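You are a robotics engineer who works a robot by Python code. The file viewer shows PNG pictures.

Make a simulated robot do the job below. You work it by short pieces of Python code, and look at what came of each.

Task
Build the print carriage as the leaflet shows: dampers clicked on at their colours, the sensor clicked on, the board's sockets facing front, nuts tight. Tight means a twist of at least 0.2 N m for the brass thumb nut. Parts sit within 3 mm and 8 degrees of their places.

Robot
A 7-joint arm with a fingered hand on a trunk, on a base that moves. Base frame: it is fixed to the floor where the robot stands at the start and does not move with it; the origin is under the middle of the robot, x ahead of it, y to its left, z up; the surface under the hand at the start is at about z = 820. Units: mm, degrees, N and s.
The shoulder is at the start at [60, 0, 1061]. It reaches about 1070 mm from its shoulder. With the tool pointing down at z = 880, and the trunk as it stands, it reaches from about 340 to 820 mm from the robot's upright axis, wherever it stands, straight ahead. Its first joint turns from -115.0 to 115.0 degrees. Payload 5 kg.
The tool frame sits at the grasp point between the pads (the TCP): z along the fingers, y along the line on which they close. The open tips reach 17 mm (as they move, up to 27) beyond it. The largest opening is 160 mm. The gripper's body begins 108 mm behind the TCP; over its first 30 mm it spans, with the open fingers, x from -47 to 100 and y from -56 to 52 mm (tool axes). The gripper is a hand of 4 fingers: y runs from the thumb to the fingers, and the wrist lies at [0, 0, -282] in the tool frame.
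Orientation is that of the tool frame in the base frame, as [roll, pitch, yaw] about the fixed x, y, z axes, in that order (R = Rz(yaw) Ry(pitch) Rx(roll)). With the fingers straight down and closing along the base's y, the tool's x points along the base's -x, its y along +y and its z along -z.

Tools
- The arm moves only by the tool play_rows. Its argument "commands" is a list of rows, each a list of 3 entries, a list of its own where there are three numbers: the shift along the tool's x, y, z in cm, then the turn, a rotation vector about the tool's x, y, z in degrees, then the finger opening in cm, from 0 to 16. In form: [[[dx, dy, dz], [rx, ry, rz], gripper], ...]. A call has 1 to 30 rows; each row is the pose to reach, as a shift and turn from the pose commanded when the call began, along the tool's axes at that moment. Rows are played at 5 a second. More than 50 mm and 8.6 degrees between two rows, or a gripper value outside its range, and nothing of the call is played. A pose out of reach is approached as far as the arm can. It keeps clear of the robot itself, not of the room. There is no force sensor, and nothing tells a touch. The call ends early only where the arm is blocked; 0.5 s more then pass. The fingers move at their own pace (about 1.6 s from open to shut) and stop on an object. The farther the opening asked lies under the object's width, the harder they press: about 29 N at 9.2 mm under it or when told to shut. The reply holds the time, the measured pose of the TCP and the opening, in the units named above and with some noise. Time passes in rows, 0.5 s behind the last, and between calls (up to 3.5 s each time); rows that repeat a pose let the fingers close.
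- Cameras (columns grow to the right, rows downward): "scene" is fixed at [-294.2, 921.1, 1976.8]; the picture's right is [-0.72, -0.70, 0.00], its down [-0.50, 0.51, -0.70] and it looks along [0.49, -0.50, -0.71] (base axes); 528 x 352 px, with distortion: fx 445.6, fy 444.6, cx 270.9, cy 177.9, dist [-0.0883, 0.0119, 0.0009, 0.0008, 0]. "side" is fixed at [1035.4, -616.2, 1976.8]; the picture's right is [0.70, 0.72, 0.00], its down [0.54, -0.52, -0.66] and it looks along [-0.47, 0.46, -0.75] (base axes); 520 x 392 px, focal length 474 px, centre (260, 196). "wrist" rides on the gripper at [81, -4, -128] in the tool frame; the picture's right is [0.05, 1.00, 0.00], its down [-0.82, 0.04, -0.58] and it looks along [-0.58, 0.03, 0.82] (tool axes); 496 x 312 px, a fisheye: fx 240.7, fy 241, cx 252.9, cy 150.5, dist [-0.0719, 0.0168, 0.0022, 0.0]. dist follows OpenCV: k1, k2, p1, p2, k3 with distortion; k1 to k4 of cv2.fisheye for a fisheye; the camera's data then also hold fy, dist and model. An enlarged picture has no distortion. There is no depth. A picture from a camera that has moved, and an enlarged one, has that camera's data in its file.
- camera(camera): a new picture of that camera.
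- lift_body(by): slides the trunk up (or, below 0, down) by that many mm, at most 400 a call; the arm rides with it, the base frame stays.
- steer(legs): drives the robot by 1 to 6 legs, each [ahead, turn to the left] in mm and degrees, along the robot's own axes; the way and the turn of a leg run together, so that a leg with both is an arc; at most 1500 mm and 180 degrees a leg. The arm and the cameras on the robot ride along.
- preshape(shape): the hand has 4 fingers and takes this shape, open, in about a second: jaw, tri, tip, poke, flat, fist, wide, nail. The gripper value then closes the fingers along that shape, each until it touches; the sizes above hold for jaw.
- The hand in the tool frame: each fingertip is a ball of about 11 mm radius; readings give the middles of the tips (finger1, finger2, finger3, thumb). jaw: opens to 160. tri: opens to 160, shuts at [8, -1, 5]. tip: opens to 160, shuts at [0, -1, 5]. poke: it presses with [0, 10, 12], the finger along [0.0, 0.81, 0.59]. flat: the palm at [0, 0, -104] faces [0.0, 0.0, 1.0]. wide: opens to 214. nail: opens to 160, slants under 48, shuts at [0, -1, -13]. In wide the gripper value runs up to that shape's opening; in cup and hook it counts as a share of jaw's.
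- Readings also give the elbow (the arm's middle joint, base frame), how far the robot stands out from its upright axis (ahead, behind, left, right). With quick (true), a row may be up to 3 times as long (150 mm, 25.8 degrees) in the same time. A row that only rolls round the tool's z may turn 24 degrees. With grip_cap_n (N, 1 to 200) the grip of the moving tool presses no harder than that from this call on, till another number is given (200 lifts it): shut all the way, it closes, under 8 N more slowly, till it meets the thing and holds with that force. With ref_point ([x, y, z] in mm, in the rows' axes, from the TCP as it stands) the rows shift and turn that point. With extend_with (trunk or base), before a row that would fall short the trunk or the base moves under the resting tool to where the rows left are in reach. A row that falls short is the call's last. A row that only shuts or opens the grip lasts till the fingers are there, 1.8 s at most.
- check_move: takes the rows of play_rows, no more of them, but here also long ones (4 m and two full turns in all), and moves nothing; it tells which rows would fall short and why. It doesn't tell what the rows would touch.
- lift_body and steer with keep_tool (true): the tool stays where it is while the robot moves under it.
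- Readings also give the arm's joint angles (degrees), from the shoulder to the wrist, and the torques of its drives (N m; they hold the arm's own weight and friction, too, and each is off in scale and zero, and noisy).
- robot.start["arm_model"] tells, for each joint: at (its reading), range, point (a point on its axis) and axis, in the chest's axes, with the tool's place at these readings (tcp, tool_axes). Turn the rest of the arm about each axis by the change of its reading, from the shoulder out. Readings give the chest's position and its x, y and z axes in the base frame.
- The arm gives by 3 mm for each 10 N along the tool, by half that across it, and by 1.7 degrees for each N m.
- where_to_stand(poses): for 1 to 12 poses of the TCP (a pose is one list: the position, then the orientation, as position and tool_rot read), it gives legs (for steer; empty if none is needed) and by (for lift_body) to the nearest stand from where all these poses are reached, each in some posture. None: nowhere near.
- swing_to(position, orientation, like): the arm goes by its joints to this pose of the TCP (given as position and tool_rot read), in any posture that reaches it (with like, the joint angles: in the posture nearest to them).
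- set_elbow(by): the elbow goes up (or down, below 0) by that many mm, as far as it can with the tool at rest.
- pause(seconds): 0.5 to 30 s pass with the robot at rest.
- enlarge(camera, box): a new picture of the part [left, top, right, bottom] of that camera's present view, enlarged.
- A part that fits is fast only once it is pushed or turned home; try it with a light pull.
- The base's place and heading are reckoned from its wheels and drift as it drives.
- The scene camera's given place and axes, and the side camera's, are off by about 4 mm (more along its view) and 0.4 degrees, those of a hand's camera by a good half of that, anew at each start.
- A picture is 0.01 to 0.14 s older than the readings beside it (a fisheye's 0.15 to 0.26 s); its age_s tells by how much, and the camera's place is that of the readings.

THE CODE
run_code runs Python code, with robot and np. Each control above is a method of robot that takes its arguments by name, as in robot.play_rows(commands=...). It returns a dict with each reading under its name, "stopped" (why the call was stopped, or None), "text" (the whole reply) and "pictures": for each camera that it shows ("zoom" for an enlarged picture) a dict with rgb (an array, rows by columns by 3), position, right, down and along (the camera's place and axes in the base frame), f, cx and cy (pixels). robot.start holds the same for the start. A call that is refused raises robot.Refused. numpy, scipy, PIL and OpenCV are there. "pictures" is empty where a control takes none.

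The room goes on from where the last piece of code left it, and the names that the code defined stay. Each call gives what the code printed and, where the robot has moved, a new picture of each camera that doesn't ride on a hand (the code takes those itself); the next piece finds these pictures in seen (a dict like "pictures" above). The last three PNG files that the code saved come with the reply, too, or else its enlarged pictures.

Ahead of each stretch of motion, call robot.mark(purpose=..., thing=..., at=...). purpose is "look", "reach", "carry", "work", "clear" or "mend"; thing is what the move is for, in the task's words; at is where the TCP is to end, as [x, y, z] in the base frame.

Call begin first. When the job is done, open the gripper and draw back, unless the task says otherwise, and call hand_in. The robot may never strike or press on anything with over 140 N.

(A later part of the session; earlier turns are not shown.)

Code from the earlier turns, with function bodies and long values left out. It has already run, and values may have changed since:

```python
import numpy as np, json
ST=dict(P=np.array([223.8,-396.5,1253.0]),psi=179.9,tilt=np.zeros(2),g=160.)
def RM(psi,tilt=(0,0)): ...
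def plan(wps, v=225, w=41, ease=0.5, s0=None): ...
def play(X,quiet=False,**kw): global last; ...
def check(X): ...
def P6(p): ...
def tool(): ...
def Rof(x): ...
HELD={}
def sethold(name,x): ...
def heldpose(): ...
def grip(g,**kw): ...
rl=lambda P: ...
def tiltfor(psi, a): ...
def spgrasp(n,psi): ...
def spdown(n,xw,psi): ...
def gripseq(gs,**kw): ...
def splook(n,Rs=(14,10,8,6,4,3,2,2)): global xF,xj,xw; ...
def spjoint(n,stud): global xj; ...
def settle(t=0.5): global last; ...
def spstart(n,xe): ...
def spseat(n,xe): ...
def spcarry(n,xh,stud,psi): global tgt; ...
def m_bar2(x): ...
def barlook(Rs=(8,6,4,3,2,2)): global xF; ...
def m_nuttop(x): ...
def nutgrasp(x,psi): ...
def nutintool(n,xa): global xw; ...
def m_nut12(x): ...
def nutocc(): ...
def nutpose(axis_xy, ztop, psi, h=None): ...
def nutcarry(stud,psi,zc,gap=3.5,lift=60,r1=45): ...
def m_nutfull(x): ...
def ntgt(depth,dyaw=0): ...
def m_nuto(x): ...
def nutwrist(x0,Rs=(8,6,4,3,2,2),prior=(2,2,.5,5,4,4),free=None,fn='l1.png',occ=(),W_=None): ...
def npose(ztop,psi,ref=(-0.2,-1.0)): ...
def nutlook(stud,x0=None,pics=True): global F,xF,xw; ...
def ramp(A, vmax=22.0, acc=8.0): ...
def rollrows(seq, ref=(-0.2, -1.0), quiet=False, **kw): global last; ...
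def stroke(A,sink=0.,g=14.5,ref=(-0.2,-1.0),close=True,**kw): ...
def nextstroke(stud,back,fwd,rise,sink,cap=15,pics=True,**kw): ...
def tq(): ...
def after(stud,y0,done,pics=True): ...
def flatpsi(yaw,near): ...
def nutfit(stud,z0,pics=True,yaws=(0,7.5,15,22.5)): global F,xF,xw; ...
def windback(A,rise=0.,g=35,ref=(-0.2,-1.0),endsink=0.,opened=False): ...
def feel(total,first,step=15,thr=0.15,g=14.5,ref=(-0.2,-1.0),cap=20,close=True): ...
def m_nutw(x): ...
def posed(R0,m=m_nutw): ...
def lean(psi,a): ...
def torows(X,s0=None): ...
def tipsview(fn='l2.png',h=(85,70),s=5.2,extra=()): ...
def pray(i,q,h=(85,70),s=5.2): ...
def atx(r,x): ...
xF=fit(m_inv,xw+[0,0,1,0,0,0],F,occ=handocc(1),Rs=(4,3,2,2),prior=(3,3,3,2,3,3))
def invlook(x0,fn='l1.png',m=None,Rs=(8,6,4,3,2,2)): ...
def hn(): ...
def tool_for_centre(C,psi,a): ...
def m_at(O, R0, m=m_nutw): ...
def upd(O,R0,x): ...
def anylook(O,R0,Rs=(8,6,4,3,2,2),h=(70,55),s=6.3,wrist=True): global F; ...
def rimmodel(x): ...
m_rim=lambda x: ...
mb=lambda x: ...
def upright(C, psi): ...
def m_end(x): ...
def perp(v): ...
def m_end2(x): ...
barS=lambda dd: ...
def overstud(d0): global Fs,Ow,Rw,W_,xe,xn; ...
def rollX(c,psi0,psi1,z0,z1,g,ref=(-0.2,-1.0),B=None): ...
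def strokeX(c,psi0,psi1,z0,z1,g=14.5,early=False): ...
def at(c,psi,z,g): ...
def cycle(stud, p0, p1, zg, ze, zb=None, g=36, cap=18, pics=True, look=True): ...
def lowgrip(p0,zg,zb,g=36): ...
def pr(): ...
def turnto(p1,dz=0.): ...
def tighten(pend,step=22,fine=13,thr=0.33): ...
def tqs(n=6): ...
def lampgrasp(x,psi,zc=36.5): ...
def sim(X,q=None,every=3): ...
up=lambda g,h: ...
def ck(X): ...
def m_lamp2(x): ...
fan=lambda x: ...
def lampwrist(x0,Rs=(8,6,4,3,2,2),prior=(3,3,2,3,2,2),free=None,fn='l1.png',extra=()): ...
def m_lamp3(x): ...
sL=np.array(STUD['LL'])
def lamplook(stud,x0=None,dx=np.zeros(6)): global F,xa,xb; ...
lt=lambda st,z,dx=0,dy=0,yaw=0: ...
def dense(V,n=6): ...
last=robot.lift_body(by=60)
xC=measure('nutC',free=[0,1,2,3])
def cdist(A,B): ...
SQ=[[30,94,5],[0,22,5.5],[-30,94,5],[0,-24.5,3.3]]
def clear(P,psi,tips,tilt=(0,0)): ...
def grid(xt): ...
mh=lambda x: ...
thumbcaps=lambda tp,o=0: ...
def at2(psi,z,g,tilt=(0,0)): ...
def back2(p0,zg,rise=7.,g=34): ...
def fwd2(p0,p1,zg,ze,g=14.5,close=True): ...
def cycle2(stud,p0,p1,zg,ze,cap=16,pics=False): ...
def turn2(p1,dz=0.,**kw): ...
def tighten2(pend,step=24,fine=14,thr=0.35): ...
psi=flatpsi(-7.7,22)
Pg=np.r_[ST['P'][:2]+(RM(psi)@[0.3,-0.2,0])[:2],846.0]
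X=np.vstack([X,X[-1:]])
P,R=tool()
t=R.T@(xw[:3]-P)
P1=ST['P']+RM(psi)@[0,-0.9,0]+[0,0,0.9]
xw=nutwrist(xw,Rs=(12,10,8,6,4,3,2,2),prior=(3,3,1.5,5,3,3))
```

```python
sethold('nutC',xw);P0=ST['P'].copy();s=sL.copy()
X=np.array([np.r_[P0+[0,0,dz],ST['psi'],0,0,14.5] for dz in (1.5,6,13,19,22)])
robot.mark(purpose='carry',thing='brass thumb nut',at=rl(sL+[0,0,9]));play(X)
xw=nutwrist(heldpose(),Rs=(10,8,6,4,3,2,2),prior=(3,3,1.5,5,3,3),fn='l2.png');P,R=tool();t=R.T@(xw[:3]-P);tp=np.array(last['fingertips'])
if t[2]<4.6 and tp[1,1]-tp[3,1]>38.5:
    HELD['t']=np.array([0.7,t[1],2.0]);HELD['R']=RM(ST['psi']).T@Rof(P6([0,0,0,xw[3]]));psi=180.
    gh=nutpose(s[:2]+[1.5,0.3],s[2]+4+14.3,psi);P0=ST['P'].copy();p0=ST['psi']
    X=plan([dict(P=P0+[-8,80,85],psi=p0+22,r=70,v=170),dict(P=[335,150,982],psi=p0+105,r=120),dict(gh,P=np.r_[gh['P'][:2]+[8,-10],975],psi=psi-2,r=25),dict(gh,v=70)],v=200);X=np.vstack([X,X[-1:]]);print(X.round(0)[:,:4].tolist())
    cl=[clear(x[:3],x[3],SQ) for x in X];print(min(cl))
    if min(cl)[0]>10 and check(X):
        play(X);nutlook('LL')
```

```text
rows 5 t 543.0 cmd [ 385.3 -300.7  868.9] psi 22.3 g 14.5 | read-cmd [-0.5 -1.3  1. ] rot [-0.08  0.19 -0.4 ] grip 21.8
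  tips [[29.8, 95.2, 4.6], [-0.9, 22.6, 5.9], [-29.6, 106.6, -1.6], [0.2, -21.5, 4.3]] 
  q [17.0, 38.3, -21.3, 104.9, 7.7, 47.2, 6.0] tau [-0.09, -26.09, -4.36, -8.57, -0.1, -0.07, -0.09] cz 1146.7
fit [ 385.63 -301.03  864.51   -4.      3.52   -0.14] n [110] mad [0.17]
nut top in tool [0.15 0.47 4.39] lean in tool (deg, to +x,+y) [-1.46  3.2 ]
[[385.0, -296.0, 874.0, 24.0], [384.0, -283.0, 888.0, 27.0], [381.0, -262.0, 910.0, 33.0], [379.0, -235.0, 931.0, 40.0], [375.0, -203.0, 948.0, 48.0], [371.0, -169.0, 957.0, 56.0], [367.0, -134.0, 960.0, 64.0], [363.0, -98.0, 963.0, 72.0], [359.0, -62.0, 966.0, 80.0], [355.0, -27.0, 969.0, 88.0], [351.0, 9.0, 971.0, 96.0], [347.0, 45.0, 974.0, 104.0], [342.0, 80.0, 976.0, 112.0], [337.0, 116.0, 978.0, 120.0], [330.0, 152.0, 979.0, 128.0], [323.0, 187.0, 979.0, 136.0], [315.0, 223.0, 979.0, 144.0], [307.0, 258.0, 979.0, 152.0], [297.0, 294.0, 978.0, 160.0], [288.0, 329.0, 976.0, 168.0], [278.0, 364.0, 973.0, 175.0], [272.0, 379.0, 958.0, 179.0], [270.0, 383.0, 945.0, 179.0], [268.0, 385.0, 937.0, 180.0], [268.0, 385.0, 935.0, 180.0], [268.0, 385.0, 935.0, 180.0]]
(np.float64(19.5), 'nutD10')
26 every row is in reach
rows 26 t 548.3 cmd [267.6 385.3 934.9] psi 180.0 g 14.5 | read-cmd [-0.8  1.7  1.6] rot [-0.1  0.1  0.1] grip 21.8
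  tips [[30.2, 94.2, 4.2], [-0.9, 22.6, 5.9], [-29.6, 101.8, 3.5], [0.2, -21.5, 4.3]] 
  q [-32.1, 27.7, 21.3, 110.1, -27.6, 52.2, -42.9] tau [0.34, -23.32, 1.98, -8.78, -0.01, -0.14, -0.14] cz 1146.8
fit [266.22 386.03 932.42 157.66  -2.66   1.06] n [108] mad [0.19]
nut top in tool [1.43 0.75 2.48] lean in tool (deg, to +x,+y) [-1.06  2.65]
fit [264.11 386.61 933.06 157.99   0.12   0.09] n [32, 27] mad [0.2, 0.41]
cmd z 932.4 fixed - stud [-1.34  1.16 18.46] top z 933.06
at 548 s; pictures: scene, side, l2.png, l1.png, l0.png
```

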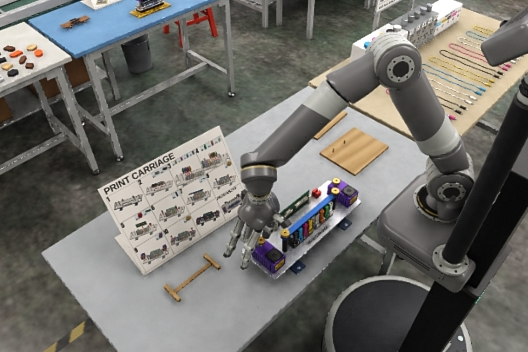

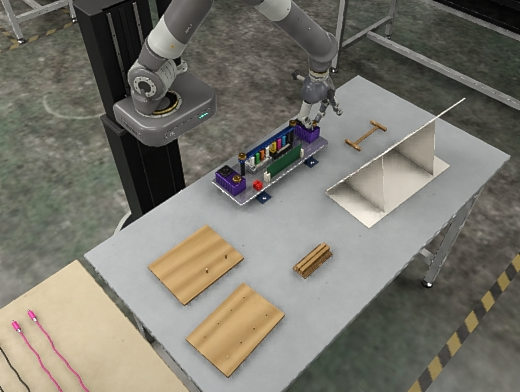

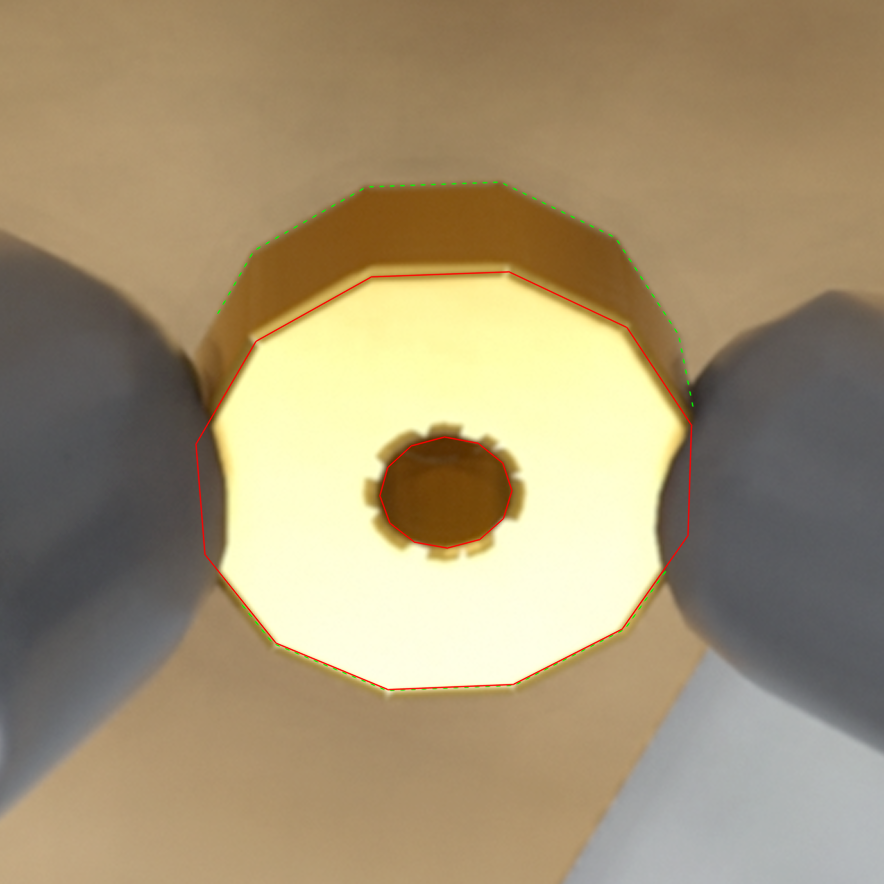

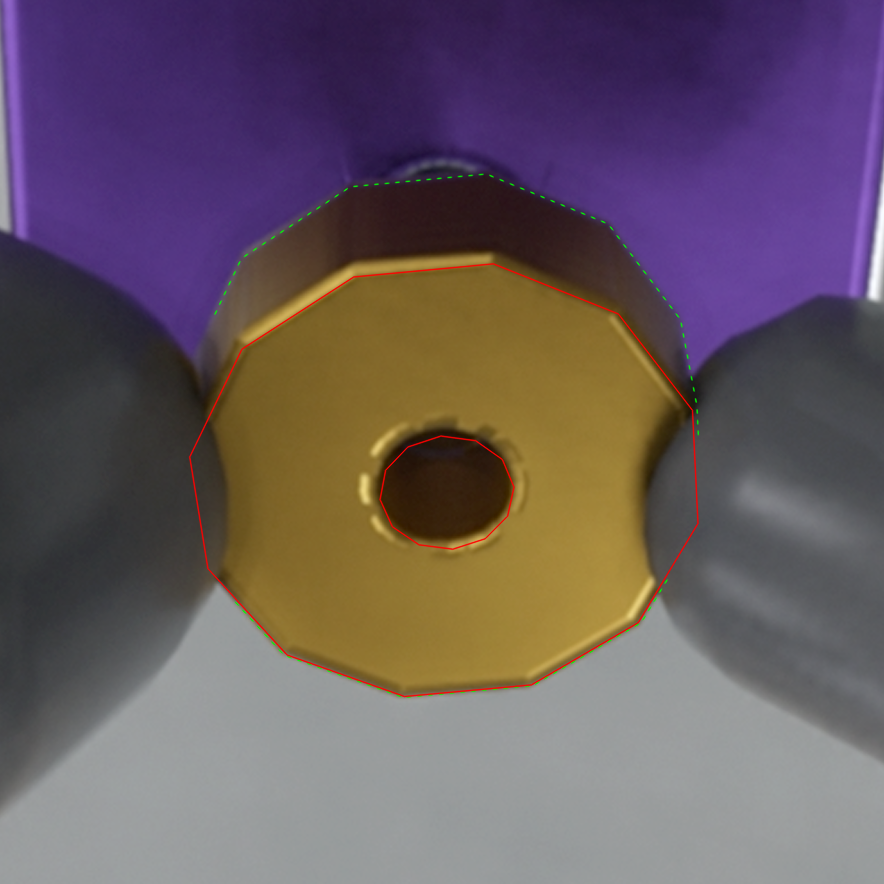

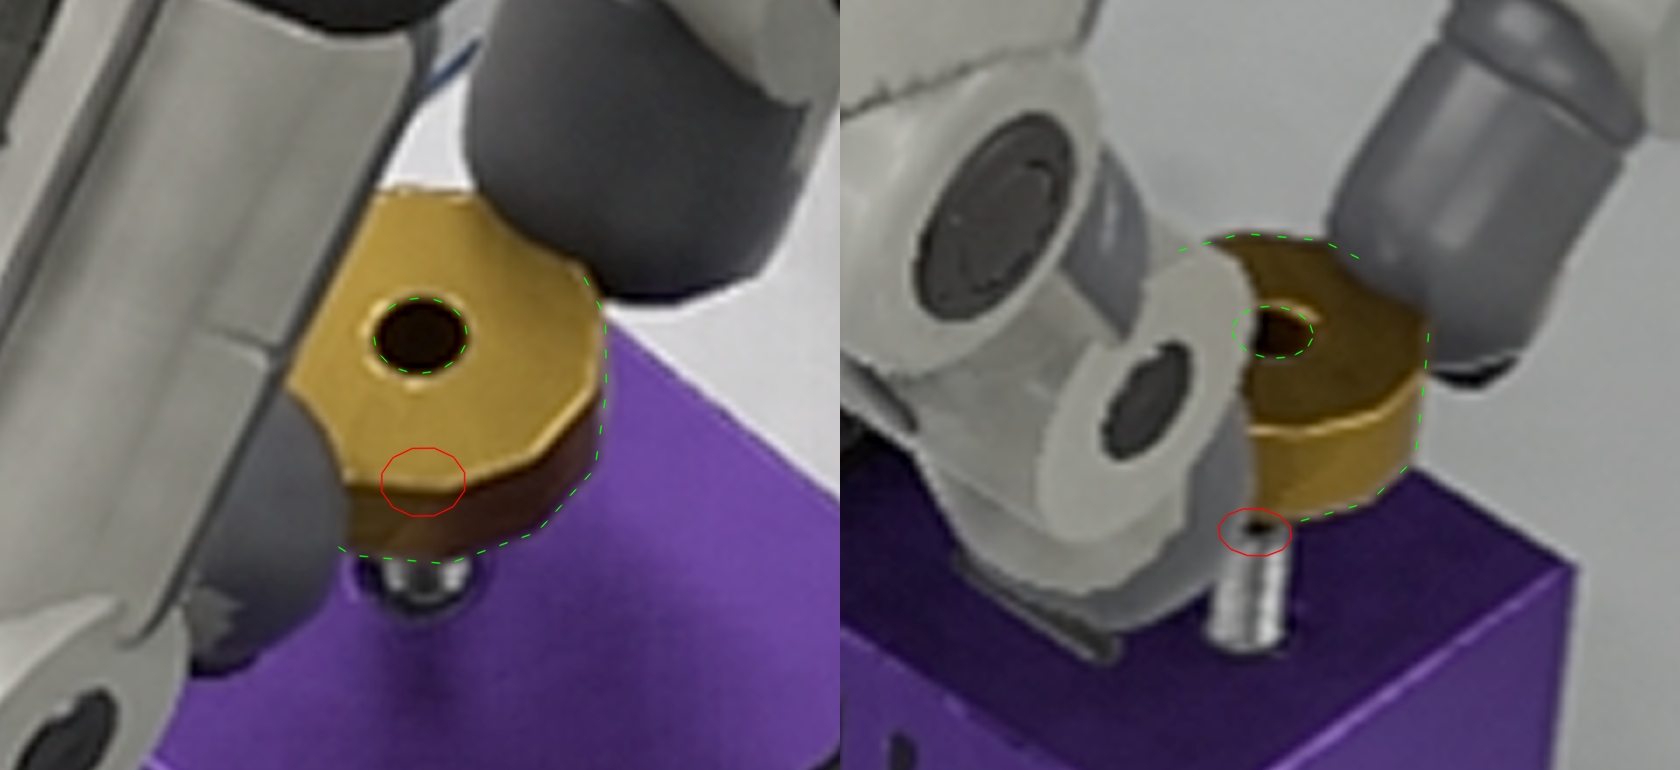

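```python
P1=ST['P']+[1.3,-1.15,0];xp=xw.copy()
X=plan([dict(P=P1-[0,0,2.5],v=15),dict(P=np.r_[P1[:2],923.2],v=22)],ease=0.2);X=np.vstack([X,X[-1:]]);print(X[:,:3].round(1).tolist());play(X)
sethold('nutC',np.r_[xp[:2]+[1.3,-1.15],xp[2]-11.7,xp[3],0,0]);nutlook('LL')
```

```text
[[268.1, 384.9, 934.1], [269.0, 384.1, 931.8], [269.0, 384.1, 928.2], [269.0, 384.1, 924.7], [269.0, 384.1, 923.2], [269.0, 384.1, 923.2]]
rows 6 t 550.0 cmd [269.  384.1 923.2] psi 180.0 g 14.5 | read-cmd [-0.6  0.6  1.5] rot [0.1 0.1 0.2] grip 22.5
  tips [[30.2, 95.2, 5.2], [-0.9, 22.6, 5.9], [-30.4, 107.4, 0.3], [0.2, -20.8, 4.5]] 
  q [-32.1, 28.7, 21.0, 110.6, -27.7, 50.3, -42.1] tau [1.25, -21.88, 0.91, -6.93, -0.1, 0.4, -0.1] cz 1146.8
fit [266.8  384.96 921.8  158.27   0.77  -0.97] n [105] mad [0.07]
nut top in tool [2.15 0.83 1.4 ] lean in tool (deg, to +x,+y) [ 0.97 -0.77]
fit [265.42 385.35 921.56 158.6    0.17  -0.07] n [27, 25] mad [0.18, 0.35]
cmd z 920.22 fixed - stud [-0.03 -0.1   6.96] top z 921.56
at 550 s; pictures: scene, side, l1.png, l0.png
```

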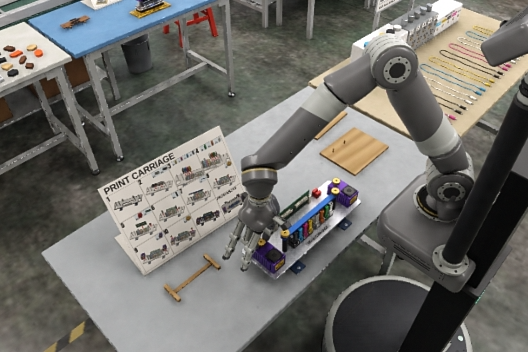

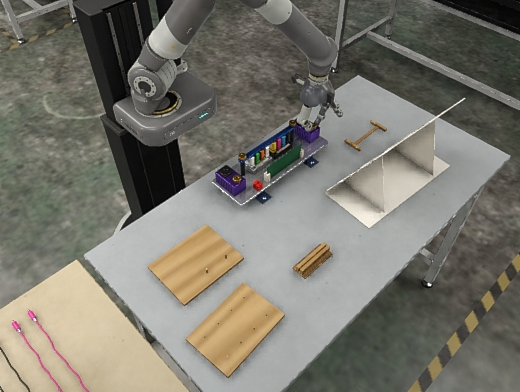

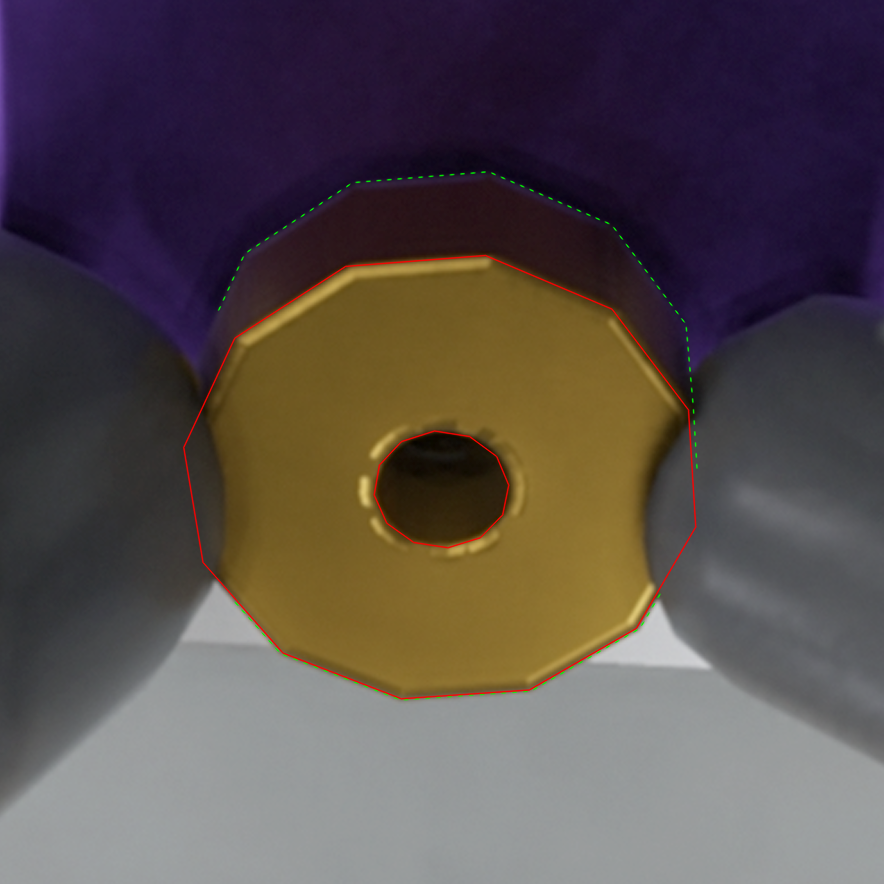

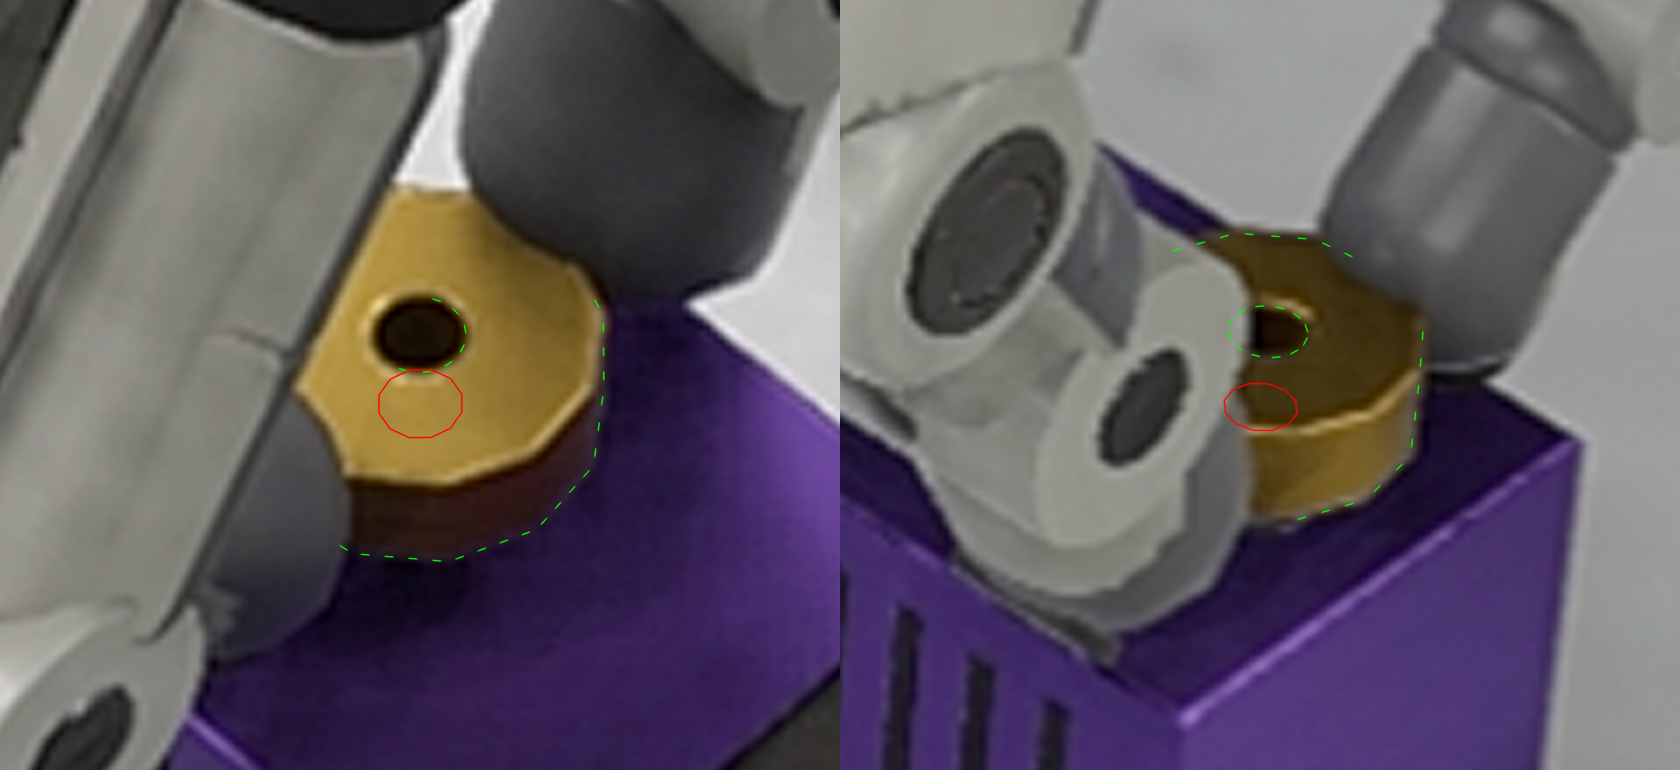

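```python
robot.mark(purpose='work',thing='brass thumb nut',at=rl(ST['P']))
y0=xw[3];zt=xF[2]
stroke(123,sink=0.9,ref=(1.9,0.8),close=False)
cN=np.array([267.0,385.0]);OFFN=s[:2]-cN;ZOFF=-0.3
nutfit('LL',921.2);print('yaw lag',round((xw[3]-(y0-123)+15)%30-15,2),'tq',tq(),'dz',xF[2]-zt)
```

```text
rows 8 t 552.0 cmd [265.3 383.8 922.3] psi 57.0 g 14.5 | read-cmd [-1.7  1.4  2.1] rot [-0.05 -0.08  0.  ] grip 21.6
  tips [[30.2, 95.2, 5.2], [0.6, 20.4, 5.0], [-30.2, 107.4, -1.2], [0.2, -20.8, 4.5]] 
  q [-56.1, 27.3, -7.6, 111.0, -7.6, 48.9, 65.6] tau [0.15, -22.2, -2.14, -8.57, -0.22, 0.07, -0.08] cz 1147.1
fit [266.88 385.55 919.19  13.22   0.18  -0.06] n [99] mad [0.12]
nut top in tool [2.32 0.32 3.11] lean in tool (deg, to +x,+y) [-0.18  0.04]
fit [265.57 385.49 921.64  13.16   0.2   -0.15] n [12] mad [0.19]
yaw mod 30 13.2 fixed - stud [0.12 0.04 7.04] top z 921.64
yaw lag 7.95 tq 0.024999999999999994 dz 0.0745884327160411
at 552 s; pictures: scene, side, l1.png, l0.png
```

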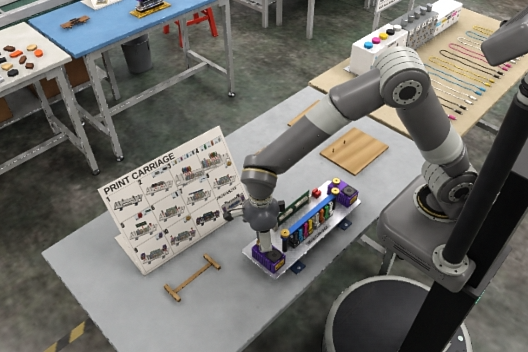

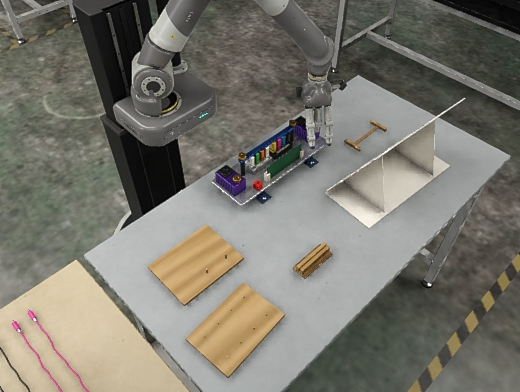

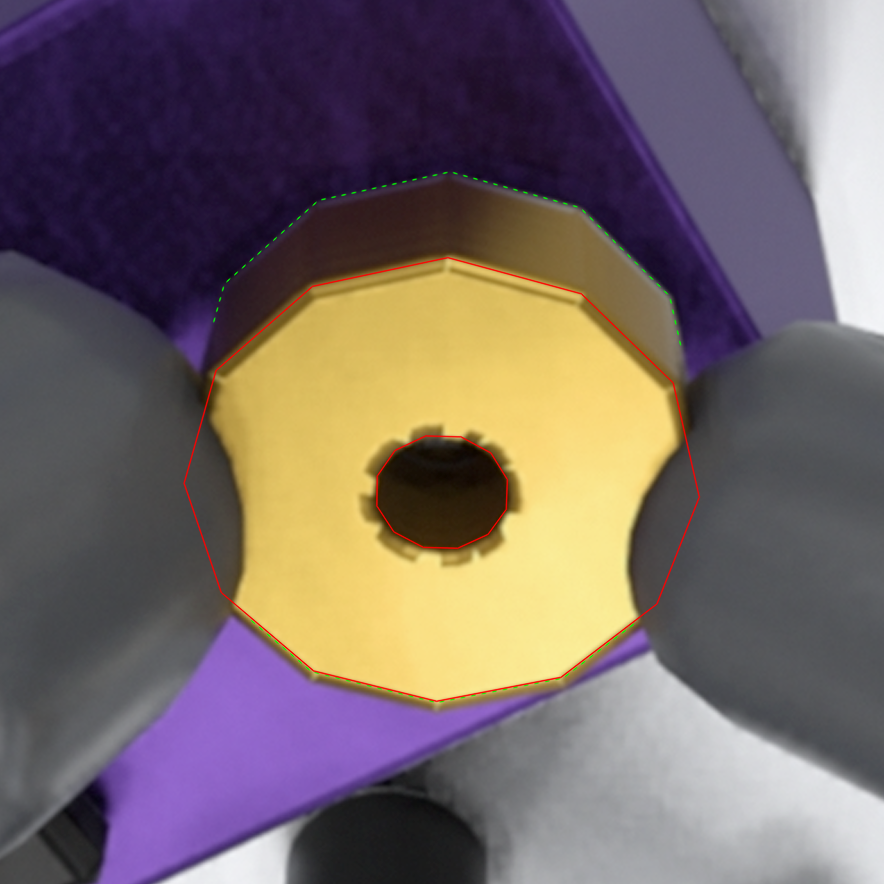

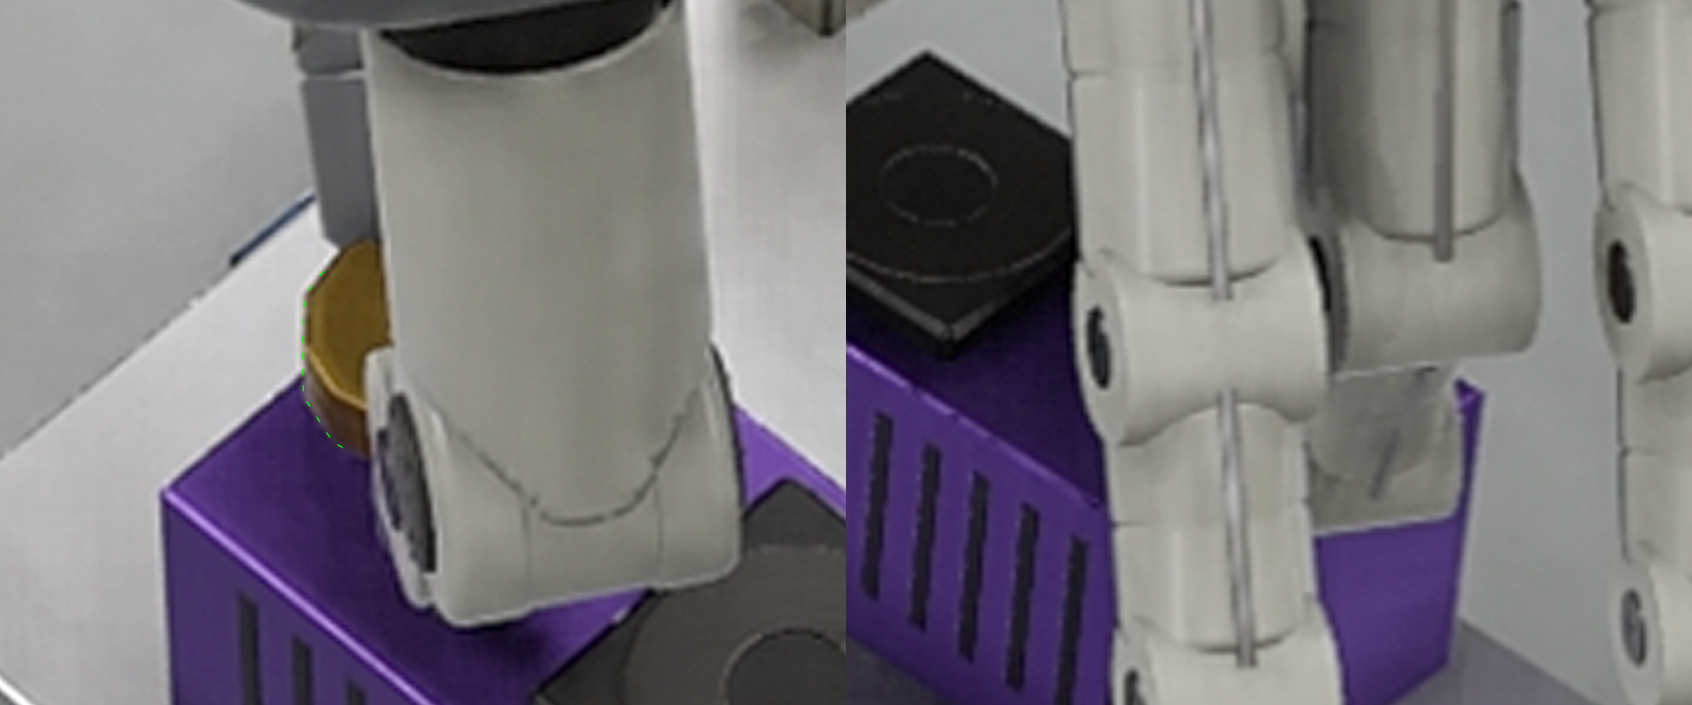

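```python
REF=(0,-1.2);cN=np.array([267.1,385.5]);OFFN=s[:2]-cN;ZOFF=0.
X=back2(244,923.4,g=33);play(np.vstack([X,X[-1:]]))
nutfit('LL',921.25)
```

```text
rows 15 t 555.1 cmd [266.  386.  923.4] psi 244.0 g 33.0 | read-cmd [-1.9  0.2  1.8] rot [-0.18  0.09  0.2 ] grip 32.9
  tips [[29.5, 122.1, -12.6], [0.8, 27.4, 5.9], [-29.9, 125.2, -15.0], [-0.4, -29.7, 3.6]] 
  q [-22.8, 31.3, 33.3, 110.7, -37.7, 52.6, -98.8] tau [0.03, -22.36, 3.31, -8.2, 0.16, -0.07, -0.06] cz 1147.1
fit [268.43 386.1  919.4   13.32  -0.06   0.04] n [153] mad [0.17]
nut top in tool [-1.12 -2.13  4.  ] lean in tool (deg, to +x,+y) [-0.07 -0.01]
fit [265.45 385.4  921.43  13.3    0.7    3.67] n [30] mad [0.2]
yaw mod 30 13.3 fixed - stud [-0.   -0.05  6.83] top z 921.43
at 555 s; pictures: scene, side, l1.png, l0.png
```

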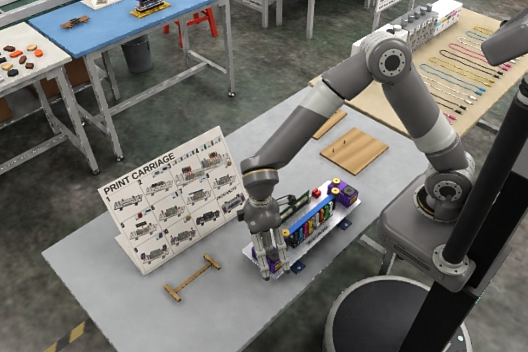

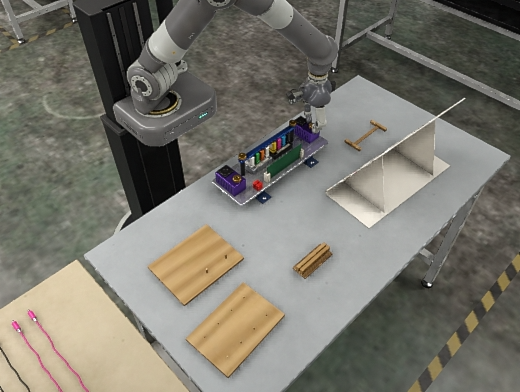

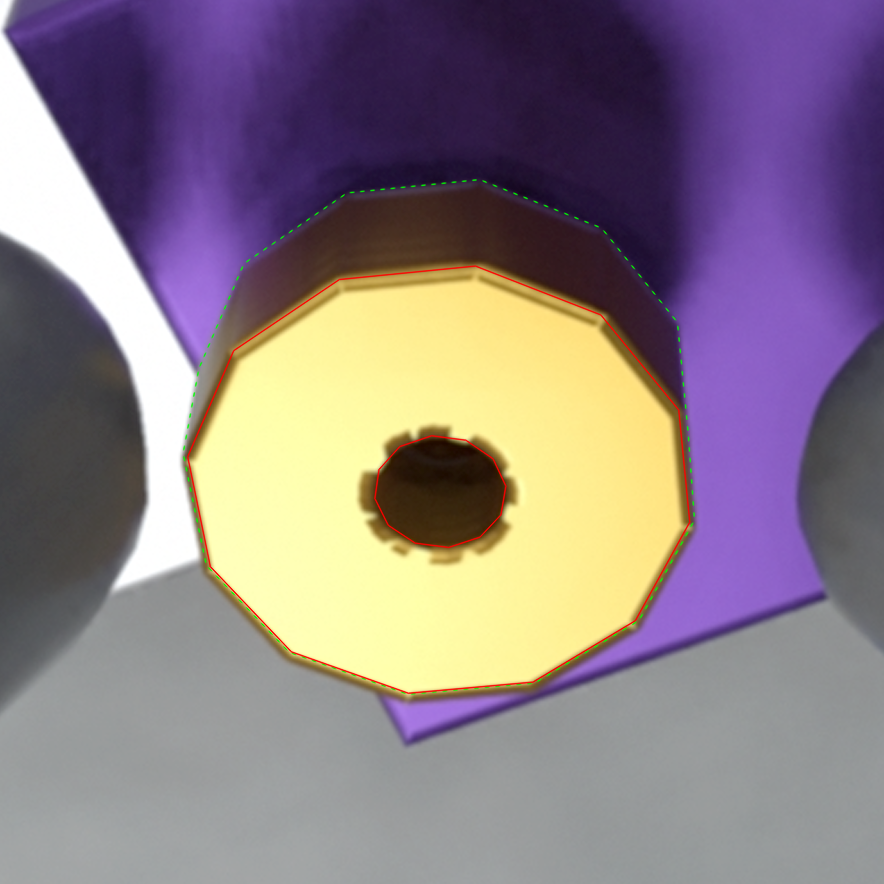

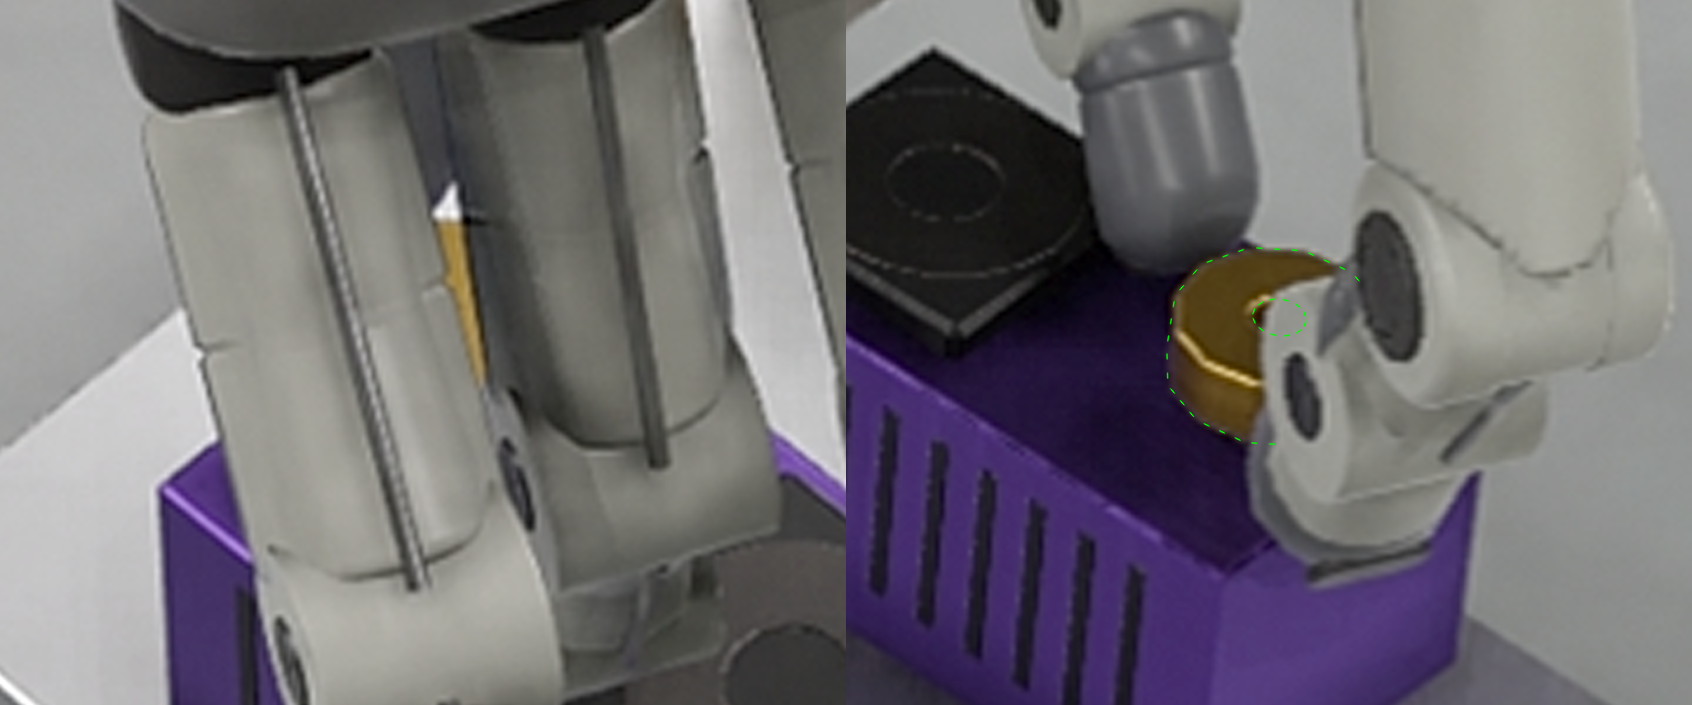

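```python
REF=(0,-1.7);cN=np.array([267.4,385.35]);OFFN=s[:2]-cN;ZOFF=1.2
def cycle3(stud,p0,p1,zg,ze,znext,cap=16,pics=False):
    y0=xw[3];zt=xF[2]
    X=fwd2(p0,p1,zg,ze);X[0,:3]=ST['P'];play(X,grip_cap_n=cap,quiet=True);pr();t=tq();tp=np.array(last['fingertips'])
    X=back2(p0,znext,g=33);play(X,quiet=True)
    nutfit(stud,zt-(p0-p1)/360,pics=pics);print('yaw lag',round((xw[3]-(y0-(p0-p1))+15)%30-15,2),'dz',round(xF[2]-zt,2))
    return tp[1,1]-tp[3,1]>38 and t<0.13 and xF[2]-zt<-0.1
ok=cycle3('LL',244,57,923.2,922.3,922.8,pics=True)
if ok: ok=cycle3('LL',244,57,922.7,922.0,922.4,pics=True)
```

```text
psi 57 tq -0.01 tau5,6 [-0.51, 0.0] [0.0, 18.5, 7.0] [0.0, -23.0, 4.1] d [-1.1  1.2  0.5]
fit [268.2  386.59 918.72  14.57  -0.02   0.05] n [151] mad [0.21]
nut top in tool [-1.46 -1.88  4.08] lean in tool (deg, to +x,+y) [-0.04 -0.03]
fit [265.55 385.38 921.1   14.56   0.46   3.29] n [31] mad [0.26]
yaw mod 30 14.6 fixed - stud [ 0.1  -0.07  6.5 ] top z 921.1
yaw lag 8.25 dz -0.33
psi 57 tq 0.03 tau5,6 [-0.89, 0.07] [0.1, 18.9, 5.8] [-0.1, -23.3, 4.4] d [-1.4  2.5  0.7]
fit [267.95 386.18 918.24  14.93  -0.09   0.12] n [153] mad [0.2]
nut top in tool [-0.98 -1.83  4.16] lean in tool (deg, to +x,+y) [-0.13 -0.07]
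fit [265.58 385.42 920.5   14.99   0.28   4.37] n [29] mad [0.24]
yaw mod 30 14.9 fixed - stud [ 0.13 -0.03  5.9 ] top z 920.5
yaw lag 7.36 dz -0.59
at 569 s; pictures: scene, side, l1.png, l0.png
```

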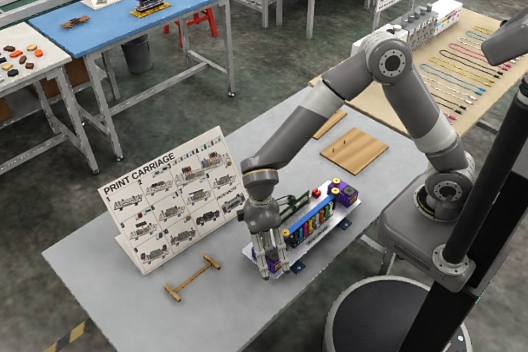

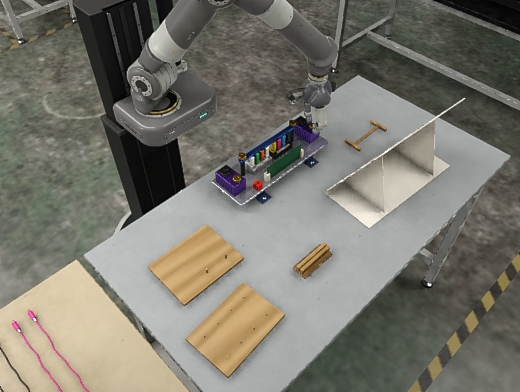

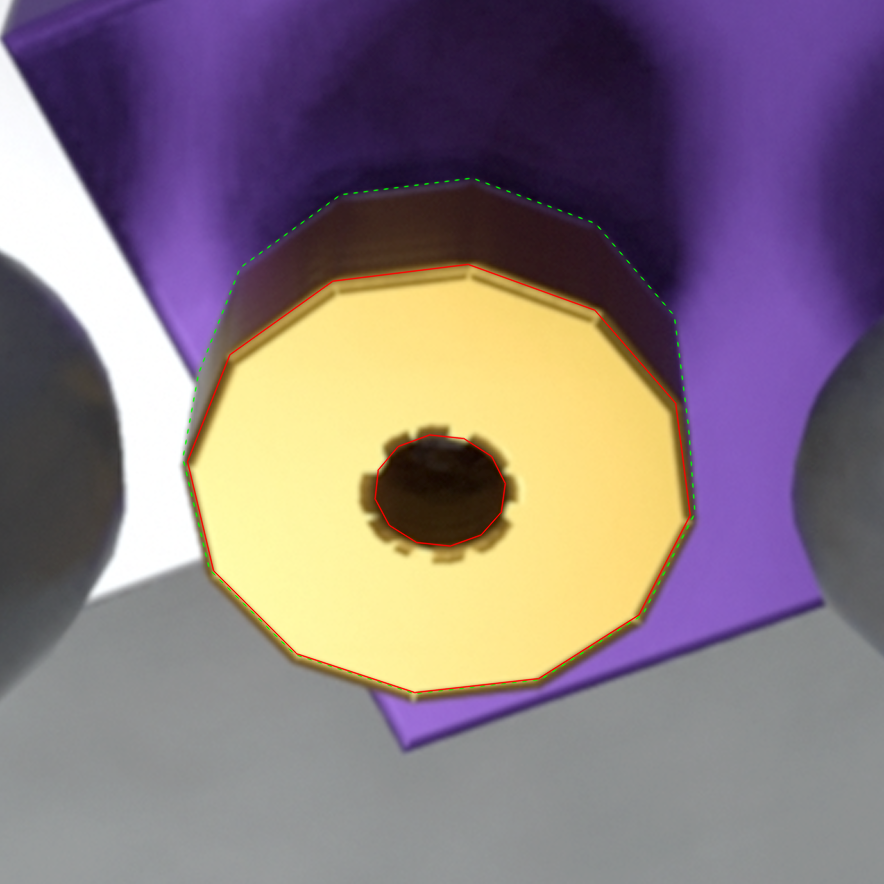

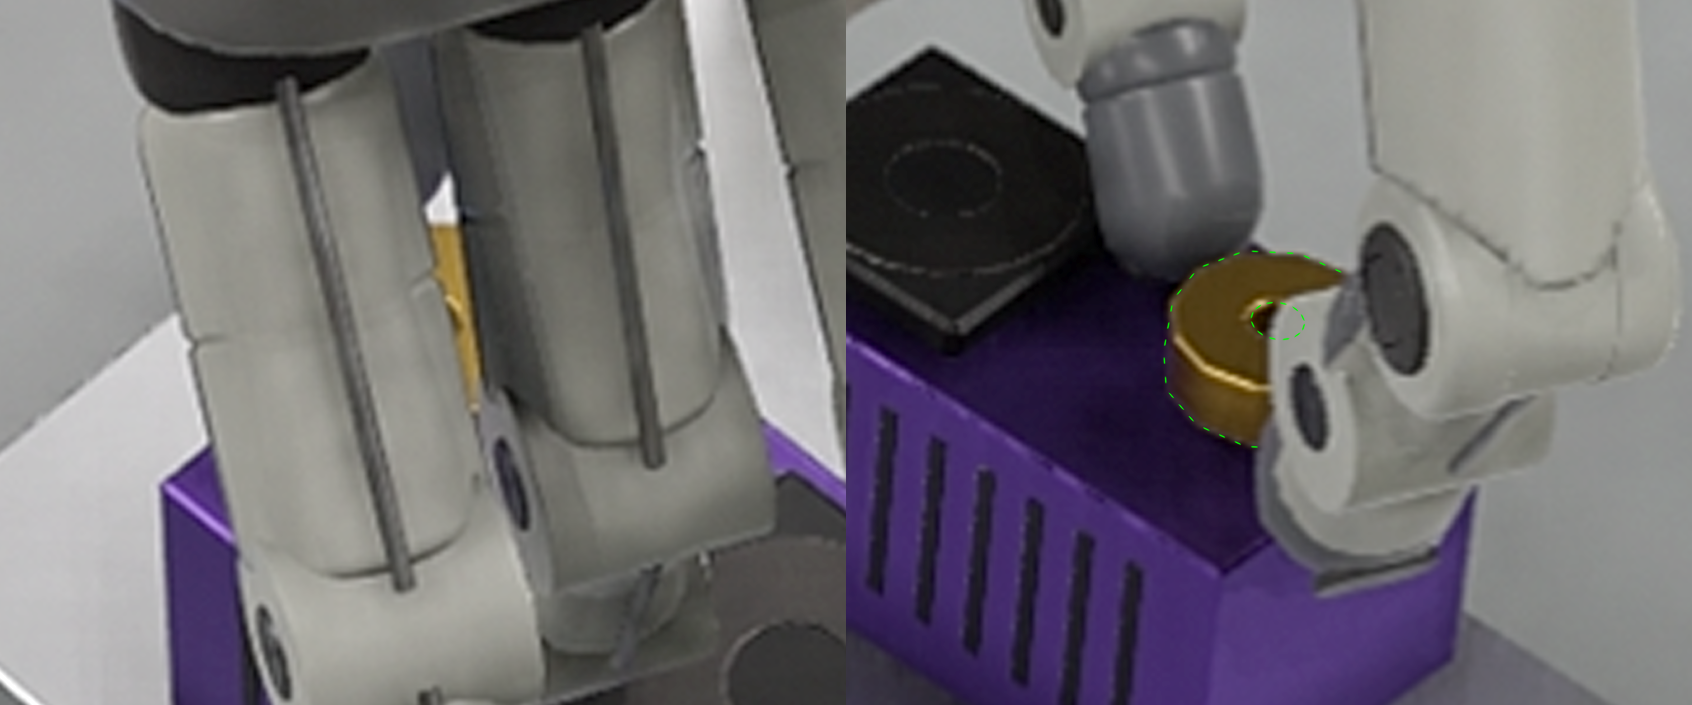

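```python
REF=(0.3,-1.7);cN=np.array([267.4,385.8]);OFFN=s[:2]-np.array([267.9,386.1]);ZOFF=2.0
for i in range(4):
    ok=cycle3('LL',244,57,922.3 if i==0 else 922.1,921.8,922.1,pics=(i==3))
    if not ok: break
```

```text
psi 57 tq 0.03 tau5,6 [-0.54, 0.05] [-0.1, 19.1, 4.8] [0.5, -21.5, 4.1] d [-2.3  1.  -0.3]
fit [268.78 386.15 917.46  14.1   -0.29   0.06] n [153] mad [0.18]
nut top in tool [-0.62 -2.79  4.64] lean in tool (deg, to +x,+y) [-0.29  0.07]
fit [265.62 385.47 919.91  14.13   0.27   4.97] n [31] mad [0.3]
yaw mod 30 14.1 fixed - stud [0.17 0.02 5.31] top z 919.91
yaw lag 6.17 dz -0.59
psi 57 tq -0.04 tau5,6 [-0.58, -0.23] [-0.1, 18.1, 4.7] [0.2, -23.1, 4.2] d [-0.9  0.2 -0.1]
fit [268.65 386.36 917.04  12.32  -0.26   0.12] n [144] mad [0.14]
nut top in tool [-0.75 -2.58  5.06] lean in tool (deg, to +x,+y) [-0.29  0.  ]
fit [265.46 385.32 919.66  12.28   0.46   2.79] n [29] mad [0.17]
yaw mod 30 12.3 fixed - stud [ 0.01 -0.13  5.06] top z 919.66
yaw lag 5.22 dz -0.25
psi 57 tq 0.03 tau5,6 [-0.53, -0.08] [0.1, 18.6, 5.0] [-1.1, -23.5, 4.3] d [-0.8  1.3  0.5]
fit [267.69 386.25 916.79  12.97  -0.03   0.48] n [151] mad [0.22]
nut top in tool [-0.23 -1.76  5.31] lean in tool (deg, to +x,+y) [-0.24 -0.42]
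fit [265.59 385.41 919.05  13.09   0.31   3.77] n [31] mad [0.22]
yaw mod 30 13.0 fixed - stud [ 0.14 -0.04  4.45] top z 919.05
yaw lag 7.64 dz -0.61
psi 57 tq 0.01 tau5,6 [-0.46, -0.23] [-0.5, 19.6, 5.0] [-0.1, -23.1, 3.6] d [-1.6  1.4  1.4]
fit [268.2  386.55 916.66  13.43  -0.08   0.21] n [151] mad [0.22]
nut top in tool [-0.72 -2.09  5.44] lean in tool (deg, to +x,+y) [-0.17 -0.15]
fit [265.57 385.42 918.49  13.6    0.41   4.45] n [30] mad [0.19]
yaw mod 30 13.4 fixed - stud [ 0.12 -0.03  3.89] top z 918.49
yaw lag 7.46 dz -0.56
at 595 s; pictures: scene, side, l1.png, l0.png
```

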